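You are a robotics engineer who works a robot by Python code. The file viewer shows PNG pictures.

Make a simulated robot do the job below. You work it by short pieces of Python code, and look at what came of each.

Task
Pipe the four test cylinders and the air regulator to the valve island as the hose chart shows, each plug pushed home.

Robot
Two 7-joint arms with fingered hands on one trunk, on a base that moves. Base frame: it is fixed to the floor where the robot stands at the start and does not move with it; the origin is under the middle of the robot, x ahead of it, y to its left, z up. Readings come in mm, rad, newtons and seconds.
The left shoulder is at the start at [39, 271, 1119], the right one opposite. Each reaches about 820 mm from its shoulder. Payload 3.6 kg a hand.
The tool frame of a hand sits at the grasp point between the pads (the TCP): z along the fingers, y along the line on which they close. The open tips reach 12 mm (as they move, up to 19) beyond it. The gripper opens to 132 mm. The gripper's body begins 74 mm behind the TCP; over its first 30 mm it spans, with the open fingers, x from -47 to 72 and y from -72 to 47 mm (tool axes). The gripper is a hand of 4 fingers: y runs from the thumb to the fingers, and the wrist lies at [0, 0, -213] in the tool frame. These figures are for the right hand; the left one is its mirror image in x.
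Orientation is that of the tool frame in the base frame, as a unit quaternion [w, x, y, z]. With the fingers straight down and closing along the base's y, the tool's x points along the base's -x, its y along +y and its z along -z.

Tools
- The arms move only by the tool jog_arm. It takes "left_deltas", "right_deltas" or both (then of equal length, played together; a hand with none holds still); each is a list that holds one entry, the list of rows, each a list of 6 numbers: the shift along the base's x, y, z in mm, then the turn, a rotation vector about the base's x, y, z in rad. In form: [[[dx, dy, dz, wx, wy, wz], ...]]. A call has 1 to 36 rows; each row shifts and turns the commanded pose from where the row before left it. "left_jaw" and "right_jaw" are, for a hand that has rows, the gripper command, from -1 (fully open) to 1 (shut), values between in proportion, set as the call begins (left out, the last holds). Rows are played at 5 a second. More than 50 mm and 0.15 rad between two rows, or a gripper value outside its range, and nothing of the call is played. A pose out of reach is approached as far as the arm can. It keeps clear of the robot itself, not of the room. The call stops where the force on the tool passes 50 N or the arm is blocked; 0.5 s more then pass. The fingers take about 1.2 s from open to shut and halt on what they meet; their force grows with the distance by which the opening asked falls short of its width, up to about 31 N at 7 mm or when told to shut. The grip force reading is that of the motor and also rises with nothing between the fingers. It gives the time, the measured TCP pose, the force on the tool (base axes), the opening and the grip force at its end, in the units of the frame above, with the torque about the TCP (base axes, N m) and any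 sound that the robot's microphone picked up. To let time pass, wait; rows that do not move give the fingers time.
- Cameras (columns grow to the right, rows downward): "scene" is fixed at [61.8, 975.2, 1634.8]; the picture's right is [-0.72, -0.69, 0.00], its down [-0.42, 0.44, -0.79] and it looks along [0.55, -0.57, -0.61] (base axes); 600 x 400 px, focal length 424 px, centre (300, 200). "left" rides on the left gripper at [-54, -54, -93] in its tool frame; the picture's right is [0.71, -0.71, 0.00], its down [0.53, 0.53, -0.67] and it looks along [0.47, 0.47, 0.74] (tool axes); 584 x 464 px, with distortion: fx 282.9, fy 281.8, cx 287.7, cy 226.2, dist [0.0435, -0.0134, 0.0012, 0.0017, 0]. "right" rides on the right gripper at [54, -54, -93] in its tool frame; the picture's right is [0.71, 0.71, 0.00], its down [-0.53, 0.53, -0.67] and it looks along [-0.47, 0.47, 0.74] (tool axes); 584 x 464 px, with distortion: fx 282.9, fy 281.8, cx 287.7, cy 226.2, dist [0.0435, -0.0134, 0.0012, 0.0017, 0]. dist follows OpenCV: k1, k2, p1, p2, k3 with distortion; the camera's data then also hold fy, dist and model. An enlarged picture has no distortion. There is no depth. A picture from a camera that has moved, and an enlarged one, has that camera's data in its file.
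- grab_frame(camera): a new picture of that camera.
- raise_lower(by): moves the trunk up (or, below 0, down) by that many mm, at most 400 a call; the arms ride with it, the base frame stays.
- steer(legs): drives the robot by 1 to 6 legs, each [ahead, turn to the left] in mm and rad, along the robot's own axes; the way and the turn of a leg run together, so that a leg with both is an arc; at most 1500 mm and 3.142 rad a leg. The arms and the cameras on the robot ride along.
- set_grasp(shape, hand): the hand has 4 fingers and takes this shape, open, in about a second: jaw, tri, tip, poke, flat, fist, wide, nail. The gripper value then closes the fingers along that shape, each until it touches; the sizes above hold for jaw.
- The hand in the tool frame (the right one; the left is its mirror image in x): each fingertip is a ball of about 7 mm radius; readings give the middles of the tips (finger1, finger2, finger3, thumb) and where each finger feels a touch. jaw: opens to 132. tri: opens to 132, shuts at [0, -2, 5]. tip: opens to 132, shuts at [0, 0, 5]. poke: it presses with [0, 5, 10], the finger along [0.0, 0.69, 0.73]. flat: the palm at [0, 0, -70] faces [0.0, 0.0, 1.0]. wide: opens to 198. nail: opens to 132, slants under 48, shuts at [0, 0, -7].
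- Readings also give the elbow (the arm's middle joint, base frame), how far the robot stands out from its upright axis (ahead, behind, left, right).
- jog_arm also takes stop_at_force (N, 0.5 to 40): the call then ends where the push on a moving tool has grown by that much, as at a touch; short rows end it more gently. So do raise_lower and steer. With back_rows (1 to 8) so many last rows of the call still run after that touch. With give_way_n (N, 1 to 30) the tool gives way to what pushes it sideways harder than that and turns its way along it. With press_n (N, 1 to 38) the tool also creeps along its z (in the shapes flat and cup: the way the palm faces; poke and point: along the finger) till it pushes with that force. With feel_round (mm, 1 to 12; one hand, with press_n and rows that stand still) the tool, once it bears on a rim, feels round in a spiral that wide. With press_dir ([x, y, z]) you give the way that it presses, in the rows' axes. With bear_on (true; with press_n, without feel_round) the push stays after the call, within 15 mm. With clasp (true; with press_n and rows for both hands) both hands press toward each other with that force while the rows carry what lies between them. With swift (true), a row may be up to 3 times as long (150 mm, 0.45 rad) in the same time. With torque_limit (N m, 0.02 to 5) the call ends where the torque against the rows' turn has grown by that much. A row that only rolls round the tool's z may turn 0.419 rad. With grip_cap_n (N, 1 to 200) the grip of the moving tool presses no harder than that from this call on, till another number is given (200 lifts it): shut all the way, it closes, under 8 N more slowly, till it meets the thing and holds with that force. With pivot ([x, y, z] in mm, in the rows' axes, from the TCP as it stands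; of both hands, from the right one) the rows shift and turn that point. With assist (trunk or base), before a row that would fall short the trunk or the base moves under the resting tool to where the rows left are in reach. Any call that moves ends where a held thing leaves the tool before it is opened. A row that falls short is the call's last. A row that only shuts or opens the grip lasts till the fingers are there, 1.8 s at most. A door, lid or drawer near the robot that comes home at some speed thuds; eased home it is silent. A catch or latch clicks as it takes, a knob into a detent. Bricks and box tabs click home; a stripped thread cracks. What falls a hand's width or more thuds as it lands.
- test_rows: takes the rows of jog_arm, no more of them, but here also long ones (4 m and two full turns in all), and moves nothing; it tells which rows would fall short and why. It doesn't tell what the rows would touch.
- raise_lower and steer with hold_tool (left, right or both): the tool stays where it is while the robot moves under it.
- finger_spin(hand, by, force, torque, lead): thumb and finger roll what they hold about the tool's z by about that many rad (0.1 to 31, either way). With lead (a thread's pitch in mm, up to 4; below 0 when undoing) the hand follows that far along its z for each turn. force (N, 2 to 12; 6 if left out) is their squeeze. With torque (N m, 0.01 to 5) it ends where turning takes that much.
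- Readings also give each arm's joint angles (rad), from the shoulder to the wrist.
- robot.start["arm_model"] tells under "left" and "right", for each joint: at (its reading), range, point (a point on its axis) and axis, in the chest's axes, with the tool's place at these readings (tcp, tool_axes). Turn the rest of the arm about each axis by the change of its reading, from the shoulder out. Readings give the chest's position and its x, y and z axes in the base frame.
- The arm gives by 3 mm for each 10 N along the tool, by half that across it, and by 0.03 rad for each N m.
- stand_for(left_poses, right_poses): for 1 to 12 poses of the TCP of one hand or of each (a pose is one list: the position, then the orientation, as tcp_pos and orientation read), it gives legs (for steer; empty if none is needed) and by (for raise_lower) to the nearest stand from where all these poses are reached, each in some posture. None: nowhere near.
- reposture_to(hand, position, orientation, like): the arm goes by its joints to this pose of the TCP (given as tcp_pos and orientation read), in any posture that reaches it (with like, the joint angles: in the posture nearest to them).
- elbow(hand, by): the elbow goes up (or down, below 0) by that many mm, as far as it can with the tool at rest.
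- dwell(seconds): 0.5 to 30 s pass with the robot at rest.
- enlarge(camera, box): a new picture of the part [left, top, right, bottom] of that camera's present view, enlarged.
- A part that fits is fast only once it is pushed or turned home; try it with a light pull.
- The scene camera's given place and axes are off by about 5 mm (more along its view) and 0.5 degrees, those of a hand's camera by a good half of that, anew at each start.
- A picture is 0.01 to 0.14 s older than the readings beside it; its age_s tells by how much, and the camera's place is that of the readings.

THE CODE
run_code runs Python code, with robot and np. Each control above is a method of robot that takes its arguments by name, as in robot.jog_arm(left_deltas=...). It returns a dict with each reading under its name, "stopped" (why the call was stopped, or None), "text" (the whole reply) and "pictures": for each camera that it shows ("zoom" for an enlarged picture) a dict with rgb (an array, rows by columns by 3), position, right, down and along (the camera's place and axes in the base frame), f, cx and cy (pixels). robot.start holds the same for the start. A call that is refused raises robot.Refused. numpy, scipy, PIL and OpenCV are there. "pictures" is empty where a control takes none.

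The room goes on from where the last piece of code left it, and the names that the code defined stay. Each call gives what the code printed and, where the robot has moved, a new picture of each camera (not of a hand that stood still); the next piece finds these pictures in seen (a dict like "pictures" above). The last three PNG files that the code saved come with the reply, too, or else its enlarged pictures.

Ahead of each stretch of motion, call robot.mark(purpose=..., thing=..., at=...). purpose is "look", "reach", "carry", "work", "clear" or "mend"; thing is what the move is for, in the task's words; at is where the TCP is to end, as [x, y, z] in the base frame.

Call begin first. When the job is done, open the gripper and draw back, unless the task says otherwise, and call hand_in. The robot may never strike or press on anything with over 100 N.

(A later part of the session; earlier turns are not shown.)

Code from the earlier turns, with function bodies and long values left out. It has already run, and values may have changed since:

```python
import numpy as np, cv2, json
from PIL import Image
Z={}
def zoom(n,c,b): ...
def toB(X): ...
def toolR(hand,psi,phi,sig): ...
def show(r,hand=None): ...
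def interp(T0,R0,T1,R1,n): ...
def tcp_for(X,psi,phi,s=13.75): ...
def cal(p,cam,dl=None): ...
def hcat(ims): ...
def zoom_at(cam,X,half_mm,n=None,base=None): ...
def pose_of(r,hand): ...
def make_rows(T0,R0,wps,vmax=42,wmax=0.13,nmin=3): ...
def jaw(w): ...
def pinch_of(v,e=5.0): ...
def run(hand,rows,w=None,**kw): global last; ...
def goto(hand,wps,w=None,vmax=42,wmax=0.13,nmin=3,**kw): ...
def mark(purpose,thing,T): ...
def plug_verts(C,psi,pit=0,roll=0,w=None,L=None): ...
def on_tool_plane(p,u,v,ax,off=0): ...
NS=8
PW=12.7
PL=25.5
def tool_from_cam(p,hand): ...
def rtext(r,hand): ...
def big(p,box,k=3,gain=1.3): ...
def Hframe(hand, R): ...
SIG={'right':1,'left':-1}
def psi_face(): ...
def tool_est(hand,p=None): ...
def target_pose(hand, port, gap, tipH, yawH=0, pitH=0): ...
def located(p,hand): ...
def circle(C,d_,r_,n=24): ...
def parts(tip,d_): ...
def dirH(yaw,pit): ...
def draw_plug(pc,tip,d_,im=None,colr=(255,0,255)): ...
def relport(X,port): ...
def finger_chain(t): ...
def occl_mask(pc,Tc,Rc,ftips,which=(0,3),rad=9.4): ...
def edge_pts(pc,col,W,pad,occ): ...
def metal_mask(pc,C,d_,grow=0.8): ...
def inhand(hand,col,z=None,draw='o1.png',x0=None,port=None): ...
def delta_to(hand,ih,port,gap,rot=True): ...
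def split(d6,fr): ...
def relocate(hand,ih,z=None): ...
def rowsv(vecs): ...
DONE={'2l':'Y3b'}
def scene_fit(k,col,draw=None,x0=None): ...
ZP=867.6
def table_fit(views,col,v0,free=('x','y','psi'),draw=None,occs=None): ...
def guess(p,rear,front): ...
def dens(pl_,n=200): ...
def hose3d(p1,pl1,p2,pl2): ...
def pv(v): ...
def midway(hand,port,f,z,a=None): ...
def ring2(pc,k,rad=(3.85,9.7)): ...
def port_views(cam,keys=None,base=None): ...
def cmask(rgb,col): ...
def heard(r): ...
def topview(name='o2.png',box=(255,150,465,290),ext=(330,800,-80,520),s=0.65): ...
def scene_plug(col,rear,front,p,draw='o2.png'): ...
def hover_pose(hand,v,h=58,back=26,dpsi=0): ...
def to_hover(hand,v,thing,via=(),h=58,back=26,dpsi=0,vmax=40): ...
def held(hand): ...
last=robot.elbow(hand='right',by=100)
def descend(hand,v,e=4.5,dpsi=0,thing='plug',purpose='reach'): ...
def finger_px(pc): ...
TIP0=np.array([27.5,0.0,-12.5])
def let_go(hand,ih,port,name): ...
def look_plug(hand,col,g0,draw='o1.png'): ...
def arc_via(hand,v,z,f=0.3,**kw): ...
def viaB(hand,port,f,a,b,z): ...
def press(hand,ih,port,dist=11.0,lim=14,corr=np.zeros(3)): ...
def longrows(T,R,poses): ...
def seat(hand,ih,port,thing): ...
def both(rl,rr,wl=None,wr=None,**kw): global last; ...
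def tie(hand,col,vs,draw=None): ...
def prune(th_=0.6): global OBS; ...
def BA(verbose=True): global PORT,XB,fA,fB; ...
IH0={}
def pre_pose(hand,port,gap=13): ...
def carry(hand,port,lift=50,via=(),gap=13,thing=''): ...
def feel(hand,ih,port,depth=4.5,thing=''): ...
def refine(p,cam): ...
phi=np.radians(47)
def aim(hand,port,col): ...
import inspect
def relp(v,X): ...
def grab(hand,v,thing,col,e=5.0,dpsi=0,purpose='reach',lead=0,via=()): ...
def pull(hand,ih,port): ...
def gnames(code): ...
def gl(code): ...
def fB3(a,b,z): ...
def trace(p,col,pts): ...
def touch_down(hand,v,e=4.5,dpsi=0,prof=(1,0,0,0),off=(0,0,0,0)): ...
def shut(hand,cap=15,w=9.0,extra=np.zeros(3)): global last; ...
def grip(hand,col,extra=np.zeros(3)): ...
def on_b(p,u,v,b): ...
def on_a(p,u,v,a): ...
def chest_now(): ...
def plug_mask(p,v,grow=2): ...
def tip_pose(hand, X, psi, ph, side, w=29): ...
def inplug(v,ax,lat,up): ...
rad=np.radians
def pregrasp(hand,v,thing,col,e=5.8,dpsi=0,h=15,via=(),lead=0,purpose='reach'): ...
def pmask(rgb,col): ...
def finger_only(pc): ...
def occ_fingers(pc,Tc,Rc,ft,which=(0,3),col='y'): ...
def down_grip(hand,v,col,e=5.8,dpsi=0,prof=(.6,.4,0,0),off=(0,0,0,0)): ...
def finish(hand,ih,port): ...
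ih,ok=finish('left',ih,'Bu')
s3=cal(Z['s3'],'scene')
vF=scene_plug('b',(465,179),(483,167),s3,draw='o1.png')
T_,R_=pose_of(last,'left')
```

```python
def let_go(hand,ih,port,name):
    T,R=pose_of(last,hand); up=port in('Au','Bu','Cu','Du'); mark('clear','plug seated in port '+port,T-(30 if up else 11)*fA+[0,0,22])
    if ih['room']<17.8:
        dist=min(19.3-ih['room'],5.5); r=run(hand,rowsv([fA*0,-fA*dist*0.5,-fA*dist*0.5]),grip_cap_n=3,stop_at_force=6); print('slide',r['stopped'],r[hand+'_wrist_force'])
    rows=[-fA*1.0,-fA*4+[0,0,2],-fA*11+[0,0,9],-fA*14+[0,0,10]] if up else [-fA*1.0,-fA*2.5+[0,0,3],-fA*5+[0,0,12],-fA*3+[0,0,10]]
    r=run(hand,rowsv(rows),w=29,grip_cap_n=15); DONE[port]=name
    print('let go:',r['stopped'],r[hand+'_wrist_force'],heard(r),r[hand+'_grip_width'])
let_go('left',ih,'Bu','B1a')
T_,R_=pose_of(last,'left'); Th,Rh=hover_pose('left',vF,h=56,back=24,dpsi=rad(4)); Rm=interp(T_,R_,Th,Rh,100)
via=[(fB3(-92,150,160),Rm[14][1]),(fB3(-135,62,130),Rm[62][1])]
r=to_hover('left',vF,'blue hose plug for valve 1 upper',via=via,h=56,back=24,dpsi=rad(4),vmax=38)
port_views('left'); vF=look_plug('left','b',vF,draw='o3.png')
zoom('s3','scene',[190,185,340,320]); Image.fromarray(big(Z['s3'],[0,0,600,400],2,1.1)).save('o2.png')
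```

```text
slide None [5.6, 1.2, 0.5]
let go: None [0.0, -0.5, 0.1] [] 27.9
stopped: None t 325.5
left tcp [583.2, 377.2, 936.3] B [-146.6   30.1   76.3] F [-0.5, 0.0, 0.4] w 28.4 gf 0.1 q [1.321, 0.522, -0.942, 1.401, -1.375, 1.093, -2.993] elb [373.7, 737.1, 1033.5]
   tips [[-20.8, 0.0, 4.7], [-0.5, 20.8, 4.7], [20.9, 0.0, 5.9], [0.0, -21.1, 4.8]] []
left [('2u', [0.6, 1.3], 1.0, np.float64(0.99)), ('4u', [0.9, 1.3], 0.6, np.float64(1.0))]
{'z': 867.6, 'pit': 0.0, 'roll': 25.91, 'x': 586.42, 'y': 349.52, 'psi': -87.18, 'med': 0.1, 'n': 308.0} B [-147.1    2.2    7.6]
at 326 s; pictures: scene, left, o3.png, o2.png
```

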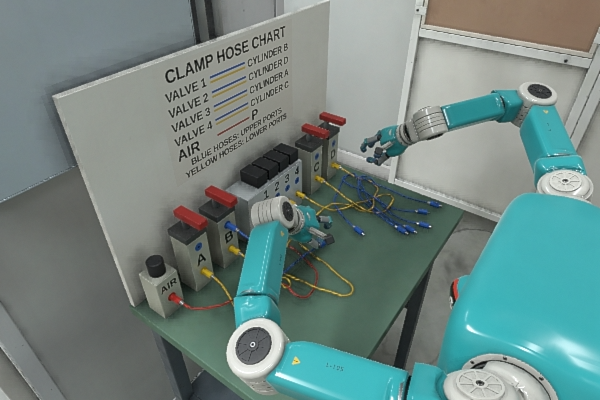

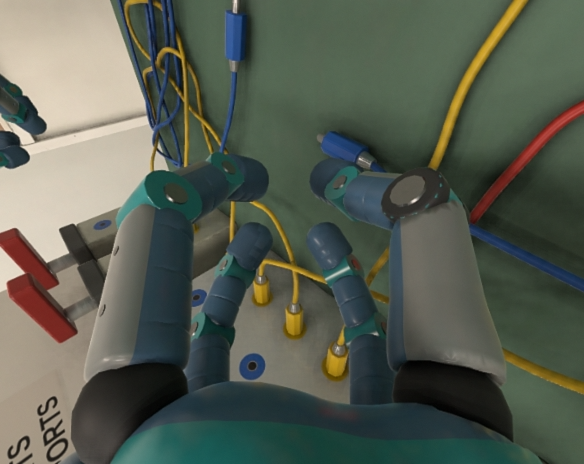

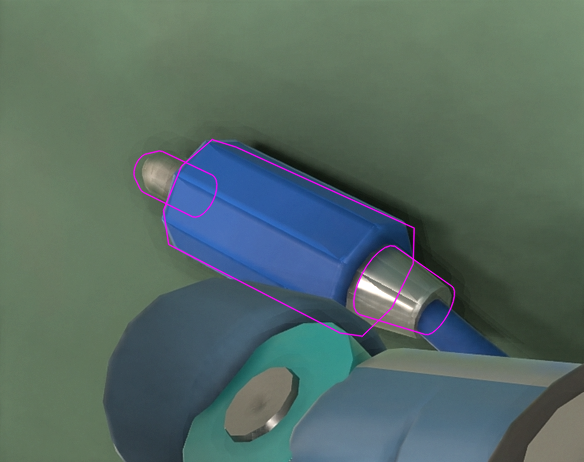

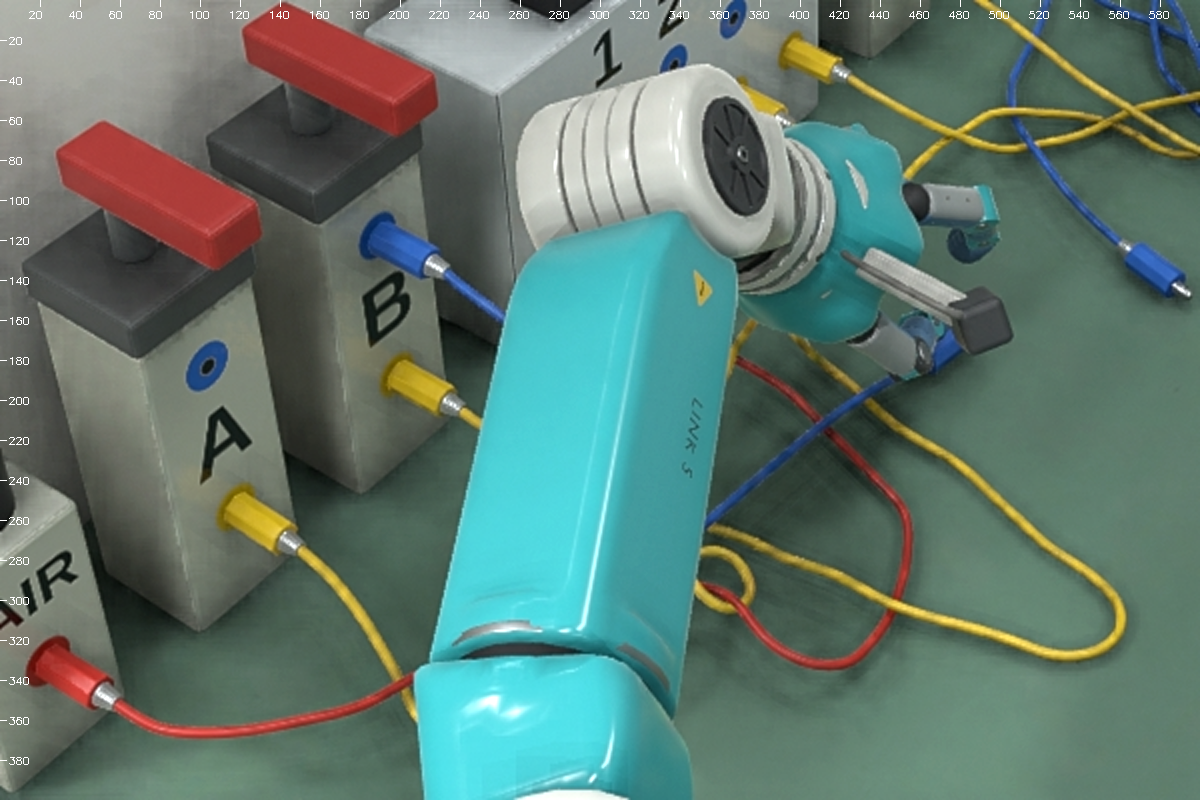

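```python
def look2(hand,col,g0,zs=None,draw='o3.png',free=('x','y','psi','pit','z')):
    base=robot.grab_frame(camera=hand)['pictures'][hand]
    zr=zoom_at(hand,[g0['x'],g0['y'],ZP],26,base=base); pc,Tc,Rc,n=located(zr,hand)
    occ=occ_fingers(pc,Tc,Rc,last[hand+'_fingertips'],(0,1,2,3),col)
    v=table_fit([pc]+([zs] if zs else []),col,g0,free=free,draw=draw,occs=[occ]+([None] if zs else [])); print(pv(v),'B',toB([v['x'],v['y'],v['z']])); v['Tc']=Tc; v['Rc']=Rc
    return v
v2=look2('left','b',vF,free=('x','y','psi','pit'),draw='o1.png'); v2=look2('left','b',v2,draw='o2.png')
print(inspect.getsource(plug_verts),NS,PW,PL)
```

```text
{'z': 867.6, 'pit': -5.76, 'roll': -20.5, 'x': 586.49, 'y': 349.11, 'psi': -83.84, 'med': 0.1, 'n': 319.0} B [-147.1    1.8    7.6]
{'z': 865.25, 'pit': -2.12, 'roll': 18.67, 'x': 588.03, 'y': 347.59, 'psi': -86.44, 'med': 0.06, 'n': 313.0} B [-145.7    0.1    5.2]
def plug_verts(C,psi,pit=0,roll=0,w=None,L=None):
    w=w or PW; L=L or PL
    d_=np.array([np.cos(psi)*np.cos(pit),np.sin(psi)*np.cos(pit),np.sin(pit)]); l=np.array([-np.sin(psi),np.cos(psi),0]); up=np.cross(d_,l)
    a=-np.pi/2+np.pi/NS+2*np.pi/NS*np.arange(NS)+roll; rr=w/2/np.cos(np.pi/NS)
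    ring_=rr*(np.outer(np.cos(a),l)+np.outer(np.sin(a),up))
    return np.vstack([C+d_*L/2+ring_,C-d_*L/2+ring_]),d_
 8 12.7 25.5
at 326 s; pictures: o1.png, o2.png
```

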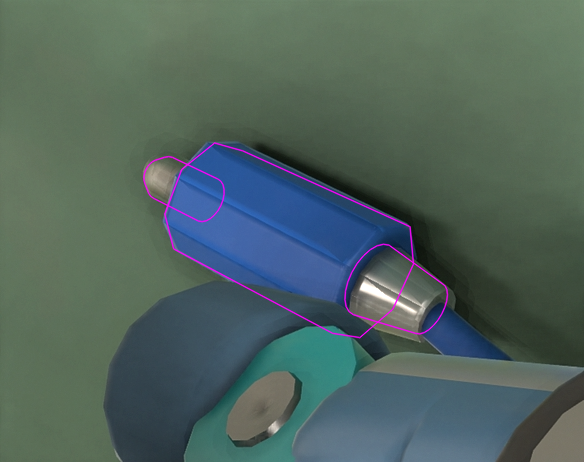

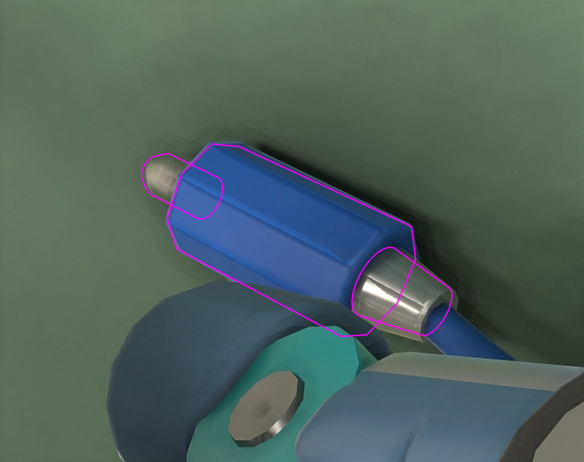

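```python
r=pregrasp('left',vF,'blue hose plug for valve 1 upper','b',h=13,lead=-7,dpsi=rad(4))
v3=look_plug('left','b',vF,draw='o1.png'); print('tips',relp(v3,v3['Tc']+np.array(last['left_fingertips'])@v3['Rc'].T),r['left_elbow'],r['left_joint angles'],r['left_wrist_force'])
if v3['med']<0.15 and abs(v3['psi']-vF['psi'])<0.07 and np.hypot(v3['x']-vF['x'],v3['y']-vF['y'])<2.5:
    ok=down_grip('left',v3,'b',dpsi=rad(-83.5)-v3['psi']); print(ok)
```

```text
{'z': 867.6, 'pit': 0.0, 'roll': 5.89, 'x': 585.56, 'y': 351.43, 'psi': -90.5, 'med': 0.06, 'n': 283.0} B [-147.7    4.3    7.6]
tips [[ 15.4 -11.   32.1]
 [ 11.9  17.8  32.3]
 [ -7.6  15.6   9.7]
 [ -4.6 -13.9  10.4]] [372.0, 721.7, 1008.1] [1.279, 0.463, -0.991, 1.365, -1.442, 1.018, -2.99] [0.8, 0.2, 0.4]
stopped in row 11 (left hand): the force on the tool changed by as much as was asked; the commanded pose now lies on the row's line, as far along as the tool got []
down: axial 0.2 lateral -1.4 up 0.1 F [-0.4, -0.7, 0.4] touch [None, None, None, [4.2, -22.2, 12.2]] rear tips z [866.3 866.9]
tips [[-1.8, 13.5, -1.3], [2.1, -16.3, -0.6]] [1.265, 0.445, -1.007, 1.358, -1.457, 0.997, -2.991] [369.8, 718.8, 1003.8]
shut: w 17.9 gf 11.1 tips [[-5.1, -0.6, 1.3], [0.0, 6.9, 0.2], [14.5, -0.3, 5.1], [0.5, -14.9, 4.8]] F [0.4, -0.4, 1.2] [None, None, [12.8, -3.2, 5.1], [2.9, -12.4, 4.8]]
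inhand e 4.9 lat -0.1 up -0.2 yaw -2.4 pit -0.4 roll 18 tipH [ 26.4  -1.4 -11.6] n 178 med 0.05 rings 0 mid [ -3.7  -0.1 -11.2]
True
at 331 s; pictures: scene, left, o1.png, o3.png
```

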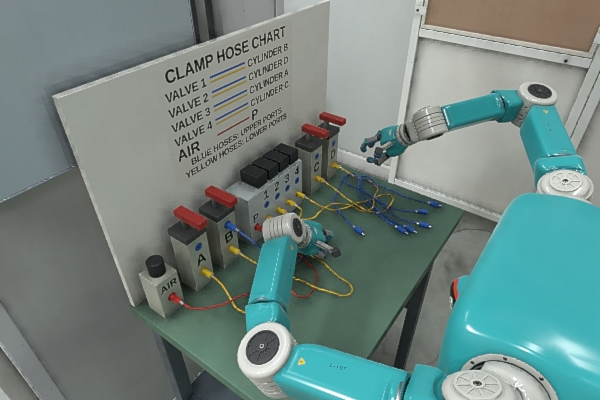

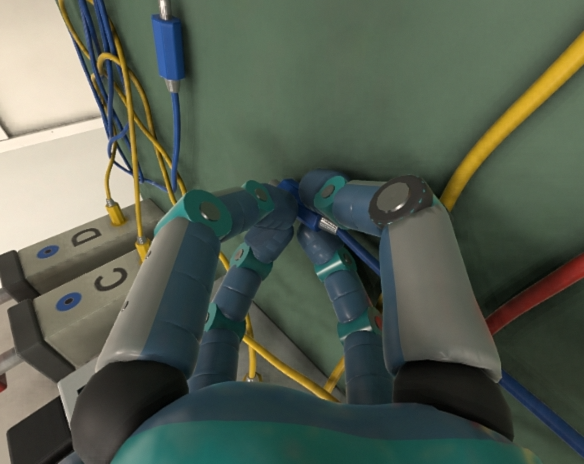

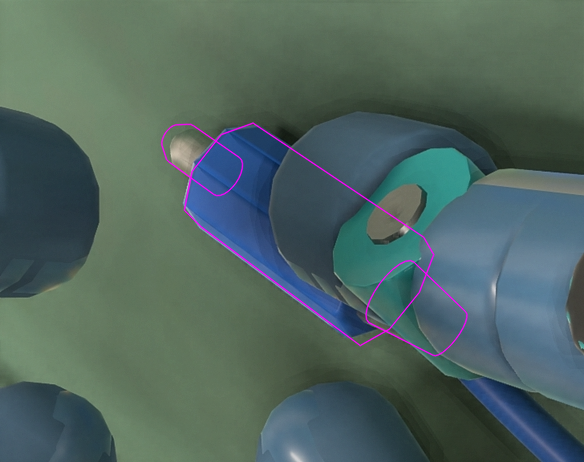

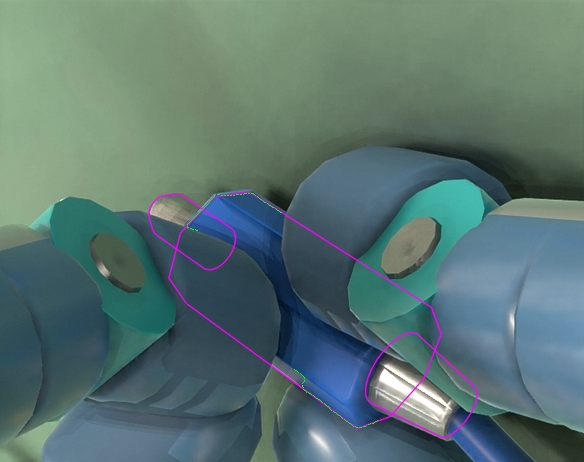

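```python
via=[viaB('left','1u',0.25,-150,10,860+78),viaB('left','1u',0.62,-122,26,860+112),viaB('left','1u',0.93,-76,41,860+112)]
r=carry('left','1u',lift=30,via=via,thing='blue hose plug to valve 1 upper port')
if r and held('left'): ih=aim('left','1u','b')
zoom('s3','scene',[190,165,360,320]); Image.fromarray(big(Z['s3'],[0,0,600,400],2,1.1)).save('o2.png')
```

```text
carried: None [] gf 11.6 tips [[14.9, 0.3, 5.3], [-0.4, -16.4, 4.7]] F [-0.5, 0.4, 1.6] q [1.583, 0.243, -1.126, 1.272, -2.482, 1.508, -1.019] elbow [398.7, 627.7, 1078.9] []
left [('1u', [-1.0, 0.5], 0.9, np.float64(0.98)), ('2u', [-0.4, 0.6], 1.0, np.float64(0.98))]
inhand e 4.1 lat 0.1 up 0.1 yaw -0.5 pit 0.2 roll -2 tipH [ 27.1  -0.7 -11.1] n 211 med 0.18 rings 2 mid [ -3.7  -0.6 -11.3]
tip rel port [-12.7   2.5  -0.3]
at 335 s; pictures: scene, left, o1.png, o2.png
```

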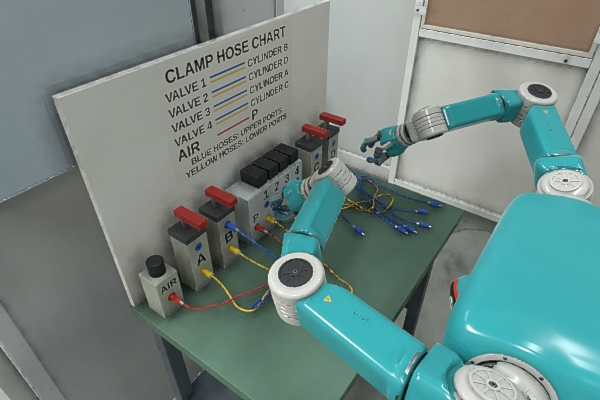

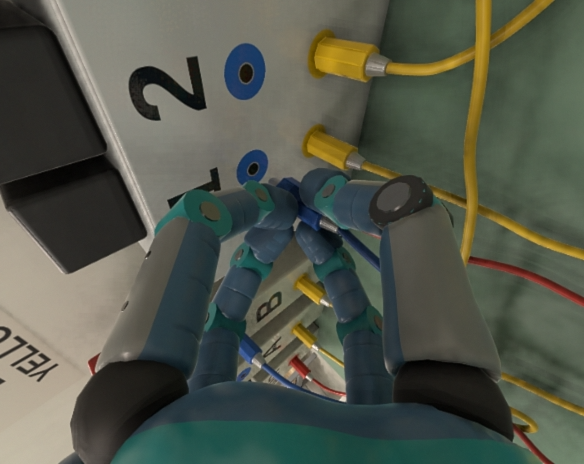

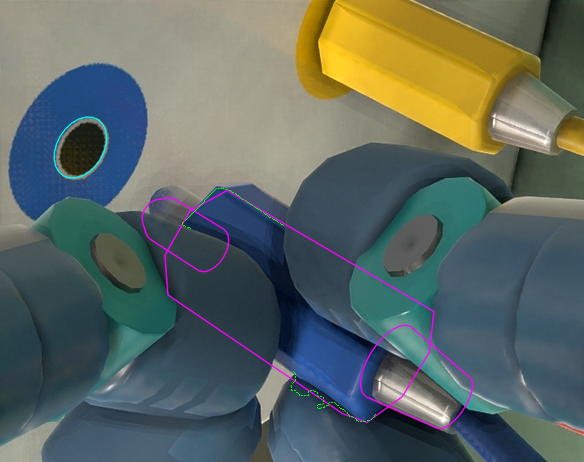

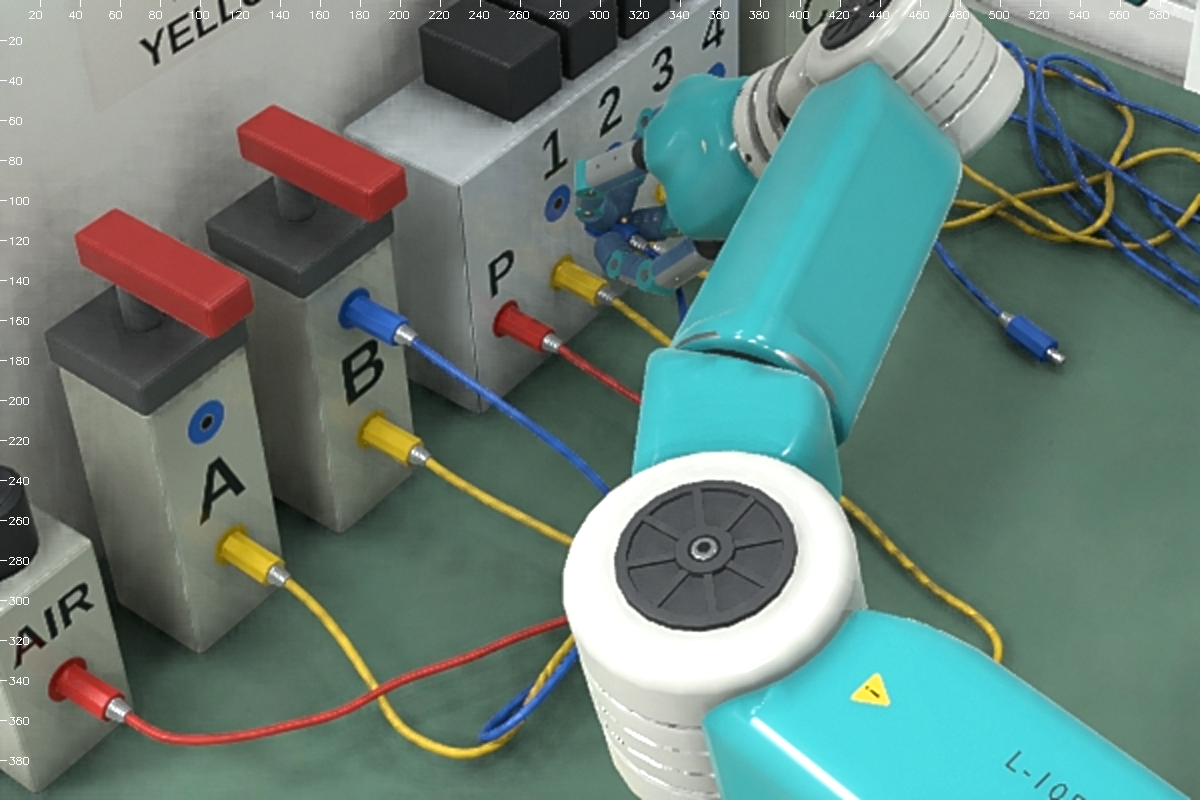

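```python
zr=robot.enlarge(camera='left',box=[241,135,361,240])['pictures']['zoom']; Z['t']=zr
hsv=cv2.cvtColor(cv2.GaussianBlur(np.ascontiguousarray(zr['rgb']),(3,3),0),cv2.COLOR_RGB2HSV)
for nm,(u_,v_) in dict(top1=(245,190),top2=(270,205),plug2=(215,205),plug3=(330,350),plug4=(350,400),gap=(282,365),fingL=(300,395),fingL2=(320,430),fing1=(220,280),fing2=(330,180),bg=(250,170),nip=(165,197)).items(): print(nm,hsv[v_,u_],zr['rgb'][v_,u_])
im_=np.clip(zr['rgb'][150:462,120:500]*1.8,0,255).astype(np.uint8); Image.fromarray(cv2.resize(im_,None,fx=3,fy=3,interpolation=cv2.INTER_CUBIC)).save('o1.png')
Image.fromarray(np.hstack([hsv[...,1],np.clip((hsv[...,0].astype(int)-95)*10,0,255).astype(np.uint8)])).save('o2.png')
```

```text
top1 [111 100  89] [54 65 89]
top2 [110  88  84] [56 66 85]
plug2 [108 159  90] [35 56 91]
plug3 [109 179 114] [ 35  65 114]
plug4 [110 146 138] [ 59  85 138]
gap [108  13 101] [94 95 98]
fingL [105 120  68] [37 53 68]
fingL2 [105  91  87] [57 72 87]
fing1 [98 87 53] [34 47 52]
fing2 [102  80  70] [47 61 69]
bg [ 24  32 129] [128 124 112]
nip [110  42  91] [78 82 93]
at 335 s; pictures: o1.png, o2.png
```

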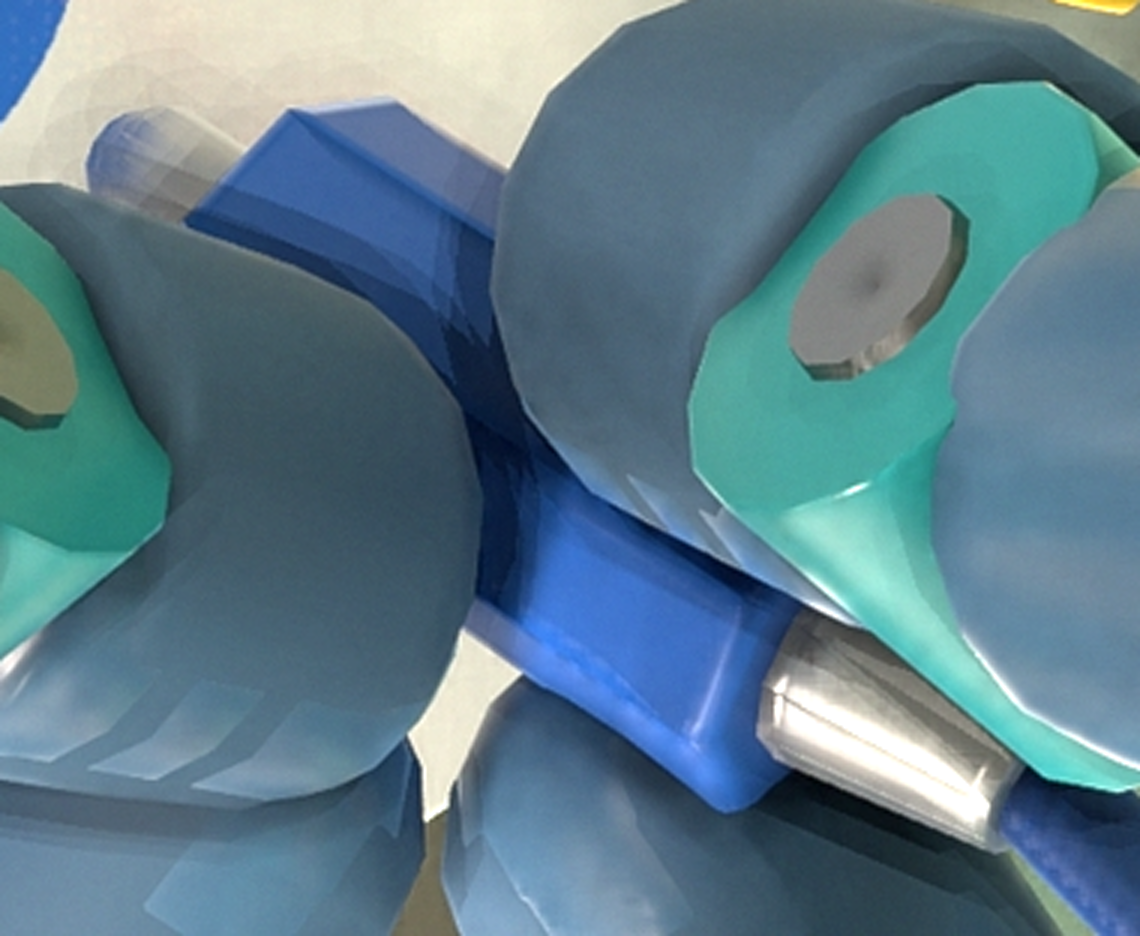

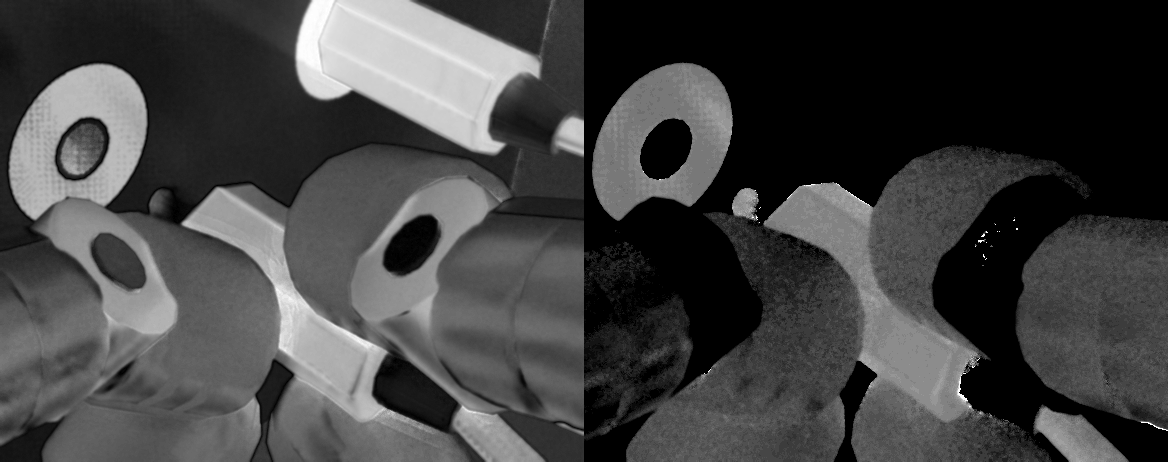

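```python
BH0=[104.5]
def pmask(rgb,col):
    hsv=cv2.cvtColor(cv2.GaussianBlur(np.ascontiguousarray(rgb),(3,3),0),cv2.COLOR_RGB2HSV); H,S_,V=[hsv[...,i].astype(int) for i in range(3)]
    if col=='y': return (H>15)&(H<34)&(S_>95)&(V>35)
    if col=='b':
        m=((np.minimum(H,112)-BH0[0])/3+(S_-115)/45>0.9)&(S_>58)&(H>102)&(H<124)&(V>18)
        return cv2.morphologyEx(m.astype(np.uint8),cv2.MORPH_OPEN,np.ones((3,3),np.uint8))>0
    return ((H<9)|(H>170))&(S_>95)&(V>30)
ih=inhand('left','b',port='1u',x0=IH0['left']['x'],draw='dbg'); print(relport(ih['tip'],'1u'))
```

```text
inhand e 4.8 lat -0.1 up -0.3 yaw -3.9 pit 1.4 roll 20 tipH [ 26.4  -2.7 -10.9] n 198 med 0.08 rings 2 mid [ -3.7  -0.6 -11.3]
[-13.4   0.4  -0.1]
at 335 s; pictures: o1.png
```

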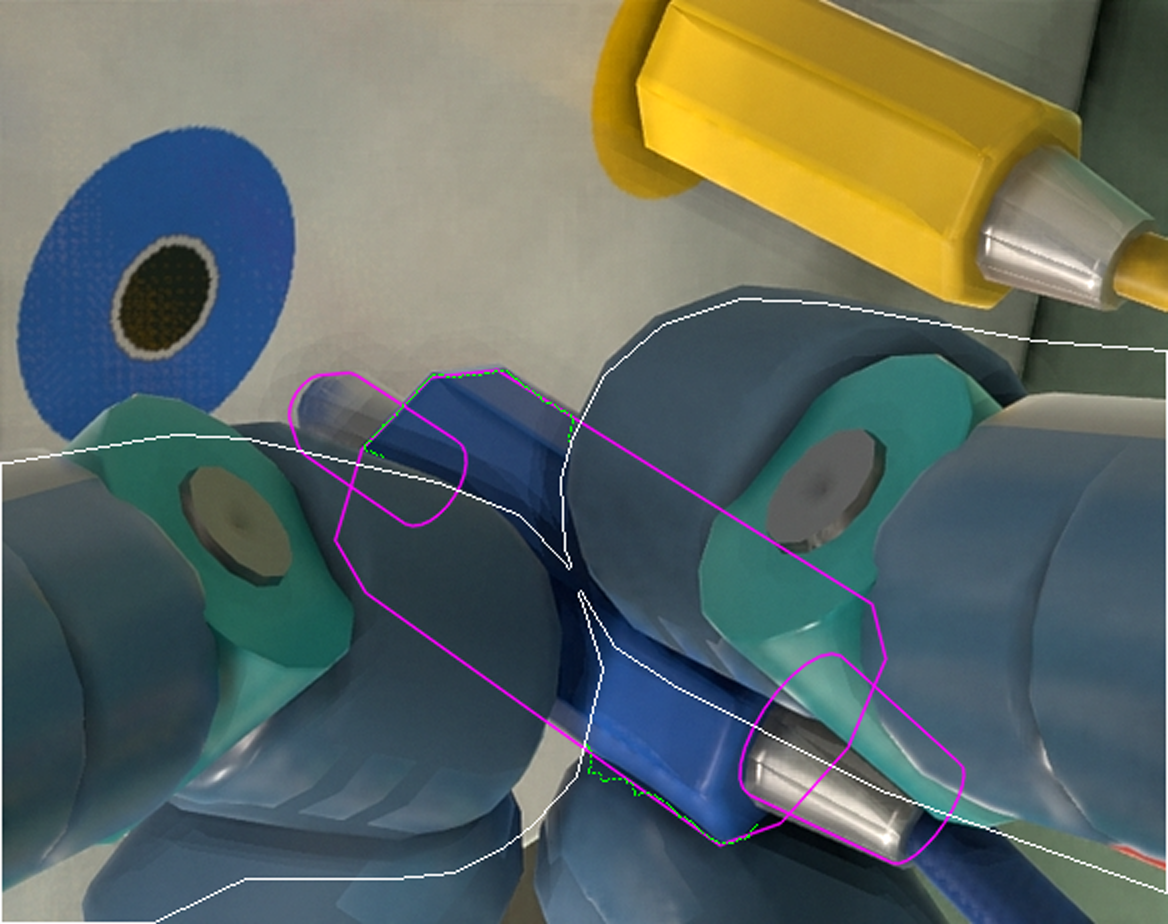

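```python
def seat(hand,ih,port,thing):
    ih=feel(hand,ih,port,depth=5.0,thing=thing); e=relport(ih['tip'],port); F=-np.array(last[hand+'_wrist_force'])@fA
    if (e[0]<2.3 and not(e[0]>1.2 and F<2.2 and np.hypot(e[1],e[2])<1.3)) or np.hypot(e[1],e[2])>2.2: print('check the entry'); return ih,False
    return finish(hand,ih,port)
ih,ok=seat('left',ih,'1u','blue hose plug into valve 1 upper port'); print(ok)
zoom('s3','scene',[190,165,360,320]); Image.fromarray(big(Z['s3'],[0,0,600,400],2,1.1)).save('o2.png')
```

```text
corr [10.4  1.1  0.1] [ 0. -0.  0.] angle 2.1
feel: stopped in row 9 (left hand): the force on the tool changed by as much as was asked; the commanded pose now lies on the row's line, as far along as the tool got F [-1.2, 0.3, -0.1] []
left [('1u', [0.6, -0.2], 0.5, np.float64(0.99)), ('2u', [0.8, -0.1], 1.0, np.float64(0.99))]
tip rel port [ 2.6 -1.  -0.6]
press: None F [-15.4   1.1   0.9] ['heard: snap'] gf 15.3 [[15.0, 0.3, 4.9], [-0.3, -13.7, 3.8]]
left [('2u', [-0.1, 0.8], 1.0, np.float64(0.98))]
tip rel port [11.1 -2.5 -0.6]
left [('2u', [-0.2, 0.8], 1.0, np.float64(0.98))]
pull: F [ 5.2 -0.1  1.5] along 5.1 [] tip rel port [ 9.4 -0.9 -1.1] room 17.0
True
at 341 s; pictures: scene, left, o1.png, o2.png
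```

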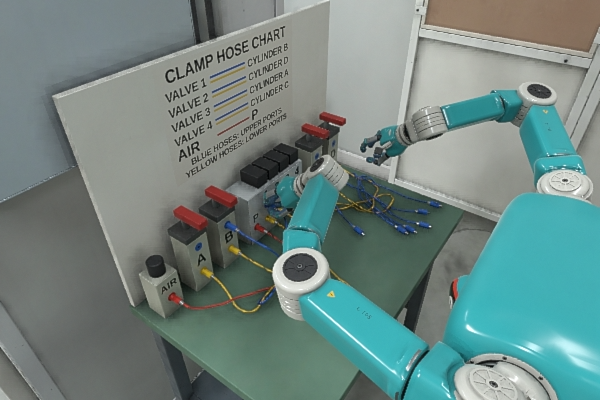

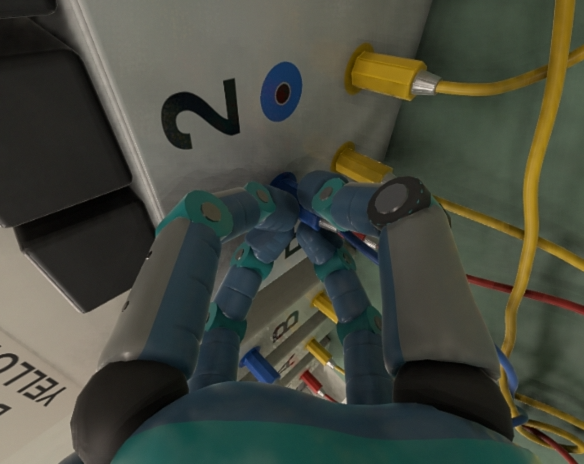

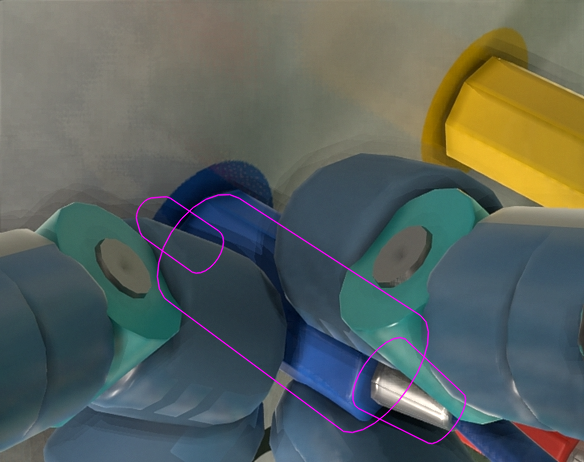

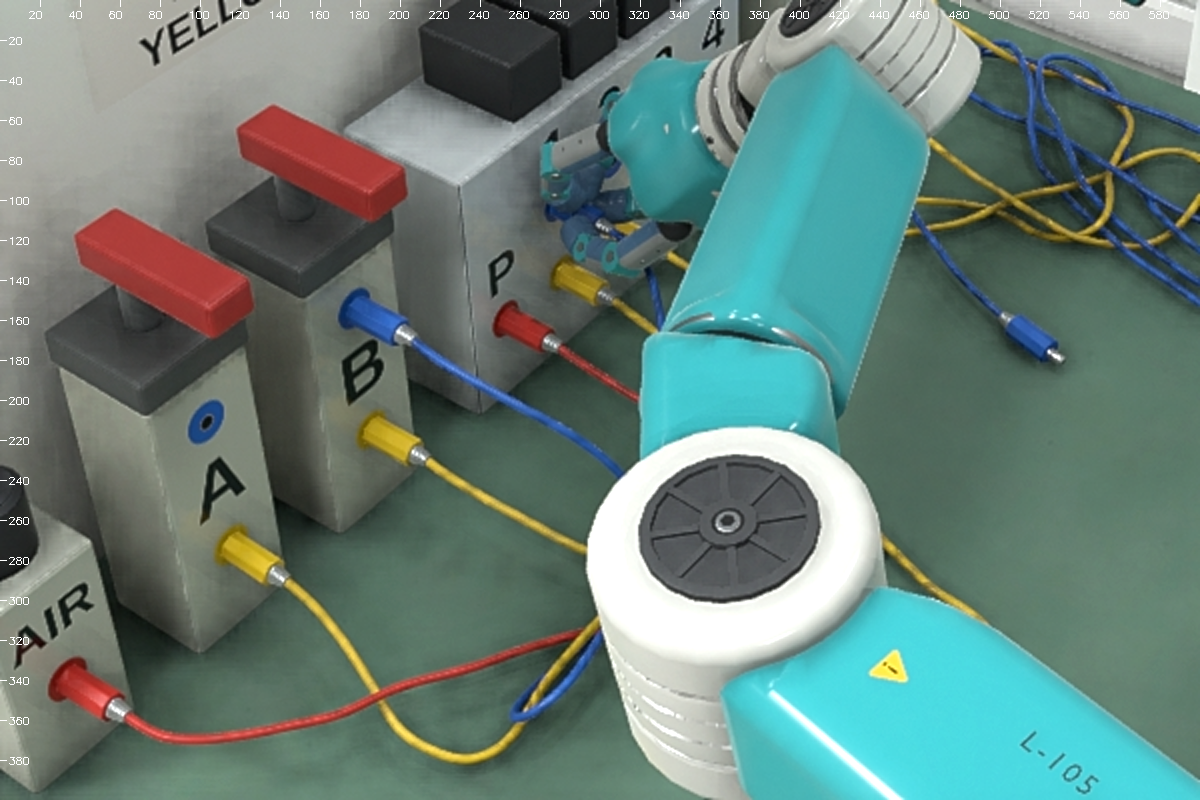

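```python
s3=cal(Z['s3'],'scene'); p1=scene_plug('b',(506,161),(524,175),s3,draw='o1.png')
def rev(v):
    u=dict(v); u['psi']=(v['psi']+2*np.pi)%(2*np.pi)-np.pi; return u
q1=rev(p1); print(np.degrees(q1['psi']))
T_,R_=pose_of(last,'left')
def HP(a,b,z,psi_deg,ph=None,hand='left'):
    ph=phi if ph is None else rad(ph); return tcp_for(fB3(a,b,z),rad(psi_deg),ph,s=10.5),toolR(hand,rad(psi_deg),ph,SIG[hand])
Rg=toolR('left',q1['psi'],phi,SIG['left']); Tg=tcp_for(pinch_of(q1,13),q1['psi'],phi,s=13.7)
path=[(T_-40*fA+[0,0,40],R_),(Tg+[0,0,50],Rg),(Tg,Rg),HP(-215,-60,28,-40),HP(-260,50,30,-58),HP(-300,200,30,-62),HP(-330,400,35,-64),HP(-345,490,45,-66),HP(-300,380,8,-75)]
print(robot.test_rows(left_deltas=[longrows(T_,R_,path)])['text'][:500])
for pos in ((-300,380),(-280,330)):
  for ps in (90,105,120):
    print(pos,ps,robot.test_rows(left_deltas=[longrows(T_,R_,[(T_-40*fA+[0,0,40],R_),HP(pos[0],pos[1],70,ps/2),HP(pos[0],pos[1],60,ps),HP(pos[0],pos[1],7,ps)])])['text'][:160])
T2_,R2_=pose_of(last,'right')
for ps in (-40,-55,-70):
    print('right',ps,robot.test_rows(right_deltas=[longrows(T2_,R2_,[HP(-200,-150,100,ps/2,hand='right'),HP(-200,-50,60,ps,hand='right'),HP(-200,-50,7,ps,hand='right')])])['text'][:200])
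```

```text
scene {'z': 867.6, 'pit': 0.0, 'roll': -14.69, 'x': 550.82, 'y': 244.85, 'psi': 172.02, 'med': 0.11, 'n': 95.0} B [-196.3  -96.8    7.6]
-7.984755179324874
left hand would fall short: row 8, 9 (row 8: joint 6, 7 at its end (1 is at the shoulder); short by 70.0 mm and 0.035 rad; another posture of the arm reaches the last pose; with assist the robot looks for a place from which the rows are in reach)
left fingertips at the last pose, as now bent (base frame): [[381.0, 697.0, 882.0], [389.0, 697.0, 883.0], [392.0, 705.0, 869.0], [373.0, 701.0, 870.0]]
(-300, 380) 90 left hand would fall short: row 2, 3 (row 2: joint 4 at its end (1 is at the shoulder); short by 65.0 mm and 0.105 rad; another posture of the arm reaches the l
(-300, 380) 105 left hand would fall short: row 2, 3 (row 2: joint 3, 4 at its end (1 is at the shoulder); short by 36.0 mm and 0.052 rad; another posture of the arm reaches th
(-300, 380) 120 left hand would fall short: row 2 (row 2: joint 3, 4 at its end (1 is at the shoulder); short by 5.0 mm and 0.0 rad; another posture of the arm reaches the last
(-280, 330) 90 every row is in reach
left fingertips at the last pose, as now bent (base frame): [[412.0, 662.0, 881.0], [404.0, 664.0, 882.0], [399.0, 657.0, 868.0], [419.0, 
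(-280, 330) 105 every row is in reach
left fingertips at the last pose, as now bent (base frame): [[410.0, 662.0, 881.0], [402.0, 662.0, 882.0], [399.0, 654.0, 868.0], [419.0, 
(-280, 330) 120 every row is in reach
left fingertips at the last pose, as now bent (base frame): [[409.0, 662.0, 881.0], [401.0, 660.0, 882.0], [400.0, 651.0, 868.0], [418.0, 
right -40 right hand would fall short: row 2, 3 (row 2: joint 6, 7 at its end (1 is at the shoulder); short by 64.0 mm and 0.227 rad; another posture of the arm reaches the last pose; with assist the robot look
right -55 right hand would fall short: row 2, 3 (row 2: joint 6, 7 at its end (1 is at the shoulder); short by 94.0 mm and 0.436 rad; another posture of the arm reaches the last pose; with assist the robot look
right -70 right hand would fall short: row 1, 2, 3 (row 1: joint 6, 7 at its end (1 is at the shoulder); short by 6.0 mm and 0.035 rad; another posture of the arm reaches the last pose; with assist the robot lo
at 341 s; pictures: scene, o1.png
```

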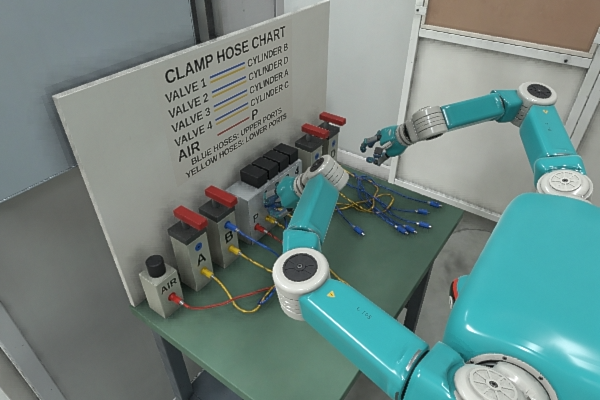

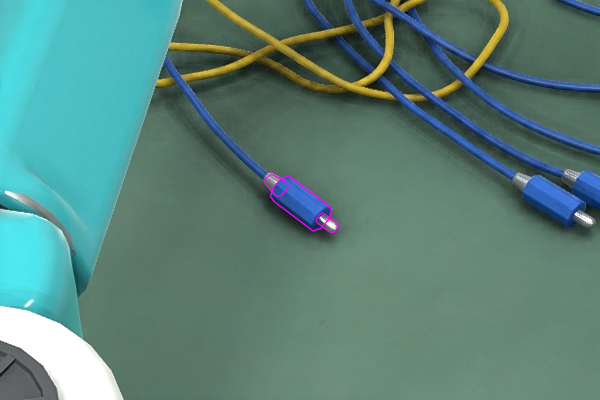

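```python
Tp,Rp=target_pose('left','3u',-12,TIP0)
print('3u',robot.test_rows(left_deltas=[longrows(T_,R_,[(T_-40*fA+[0,0,30],R_),(Tp-40*fA,Rp),(Tp,Rp)])])['text'][:400])
print('3u via',robot.test_rows(left_deltas=[longrows(T_,R_,[(T_-40*fA+[0,0,30],R_),HP(-200,-40,60,-60),HP(-200,-40,7,-60),HP(-180,-40,90,-30),(Tp-40*fA,Rp),(Tp,Rp)])])['text'][:400])
Tp,Rp=target_pose('left','Au',-12,TIP0)
print('Au via',robot.test_rows(left_deltas=[longrows(T_,R_,[(T_-40*fA+[0,0,30],R_),HP(-280,330,70,50),HP(-280,330,7,100),HP(-220,330,100,70),(Tp-40*fA,Rp),(Tp,Rp)])])['text'][:400])
base_=[(T_-40*fA+[0,0,40],R_),(Tg+[0,0,50],Rg),(Tg,Rg),HP(-215,-60,28,-40),HP(-250,50,30,-58)]
for nm,tail in dict(a=[HP(-280,200,30,-66),HP(-290,350,35,-70),HP(-290,450,60,-72),HP(-280,340,8,-75)],b=[HP(-270,200,30,-66),HP(-270,350,45,-70),HP(-260,470,80,-72),HP(-260,350,8,-80)],c=[HP(-270,200,30,-60),HP(-270,350,45,-60),HP(-260,470,80,-55),HP(-260,350,8,-70)]).items():
    print(nm,robot.test_rows(left_deltas=[longrows(T_,R_,base_+tail)])['text'][:200])
```

```text
3u left hand would fall short: row 3 (row 3: the arm would meet the robot's body; short by 31.0 mm and 0.0 rad; no clear posture reaches the last pose from here; it does with the base 100.0 mm ahead and 0.0 to the left; it does with the tool turned by [-0.105, -0.209, -0.14] rad about the base axes; with assist the robot looks for a place from which the rows are in reach)
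left fingertips at the last 
3u via left hand would fall short: row 6 (row 6: the arm would meet the robot's body; short by 38.0 mm and 0.0 rad; no clear posture reaches the last pose from here; it does with the base 100.0 mm ahead and 0.0 to the left; it does with the tool turned by [-0.105, -0.209, -0.14] rad about the base axes; with assist the robot looks for a place from which the rows are in reach)
left fingertips at the last 
Au via every row is in reach
left fingertips at the last pose, as now bent (base frame): [[681.0, 635.0, 1000.0], [682.0, 643.0, 1001.0], [674.0, 647.0, 987.0], [676.0, 627.0, 988.0]]
a left hand would fall short: row 8, 9 (row 8: joint 6, 7 at its end (1 is at the shoulder); short by 75.0 mm and 0.035 rad; another posture of the arm reaches the last pose; with assist the robot looks
b left hand would fall short: row 8, 9 (row 8: joint 6, 7 at its end (1 is at the shoulder); short by 100.0 mm and 0.017 rad; another posture of the arm reaches the last pose; with assist the robot look
c left hand would fall short: row 9 (row 9: joint 6, 7 at its end (1 is at the shoulder); short by 71.0 mm and 0.14 rad; another posture of the arm reaches the last pose; with assist the robot looks for
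at 341 s; pictures: scene
```

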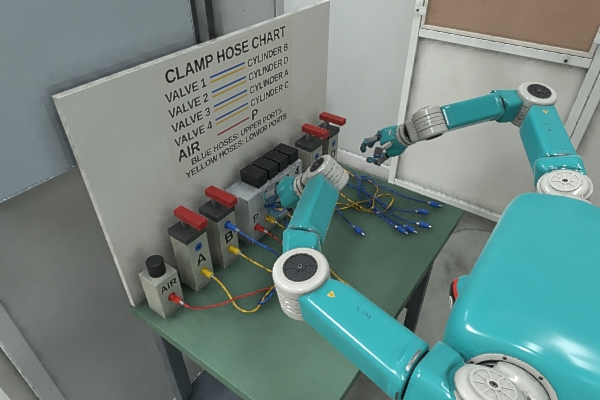

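```python
let_go('left',ih,'1u','B1b')
T_,R_=pose_of(last,'left'); psi=q1['psi']; Rg=toolR('left',psi,phi,SIG['left']); Tg=tcp_for(pinch_of(q1,12),psi,phi,s=13.7)
Th=Tg+[0,0,54]-dirH(psi,0)*26; wps=[(fB3(-90,20,145),interp(T_,R_,Th,Rg,100)[25][1]),(Th,Rg)]
t=robot.test_rows(left_deltas=[make_rows(T_,R_,wps,40)[:36]])['text'][:200]; print(t)
if t.startswith('every'):
    mark('reach','blue hose for valve 3 and cylinder A, to pull it out of the pile',Tg); r=goto('left',wps,w=29,vmax=40); show(r,'left')
    p1=look_plug('left','b',p1,draw='o3.png')
    zoom('s2','scene',[320,155,450,245]); Image.fromarray(big(Z['s2'],[0,0,600,400],2,1.1)).save('o2.png')
```

```text
slide None [7.7, 1.2, 1.6]
let go: None [-0.3, -0.7, -0.3] [] 29.5
every row is in reach
left fingertips at the last pose, as now bent (base frame): [[542.0, 232.0, 946.0], [546.0, 260.0, 946.0], [526.0, 263.0, 924.0], [522.0, 234.0, 924.0]]
stopped: None t 345.8
left tcp [529.7, 246.5, 939.0] B [-217.   -92.3   79. ] F [0.4, 1.0, 0.6] w 29.6 gf 0.1 q [1.649, 0.021, -1.246, 1.574, -2.461, 1.595, -0.805] elb [391.1, 557.2, 1078.0]
   tips [[-20.9, 0.6, 4.7], [-0.9, 20.7, 4.7], [20.8, 0.0, 5.2], [0.0, -21.2, 4.2]] []
{'z': 867.6, 'pit': 0.0, 'roll': 14.82, 'x': 550.86, 'y': 245.67, 'psi': 177.95, 'med': 0.07, 'n': 283.0} B [-196.1  -96.     7.6]
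at 346 s; pictures: scene, left, o3.png, o2.png
```

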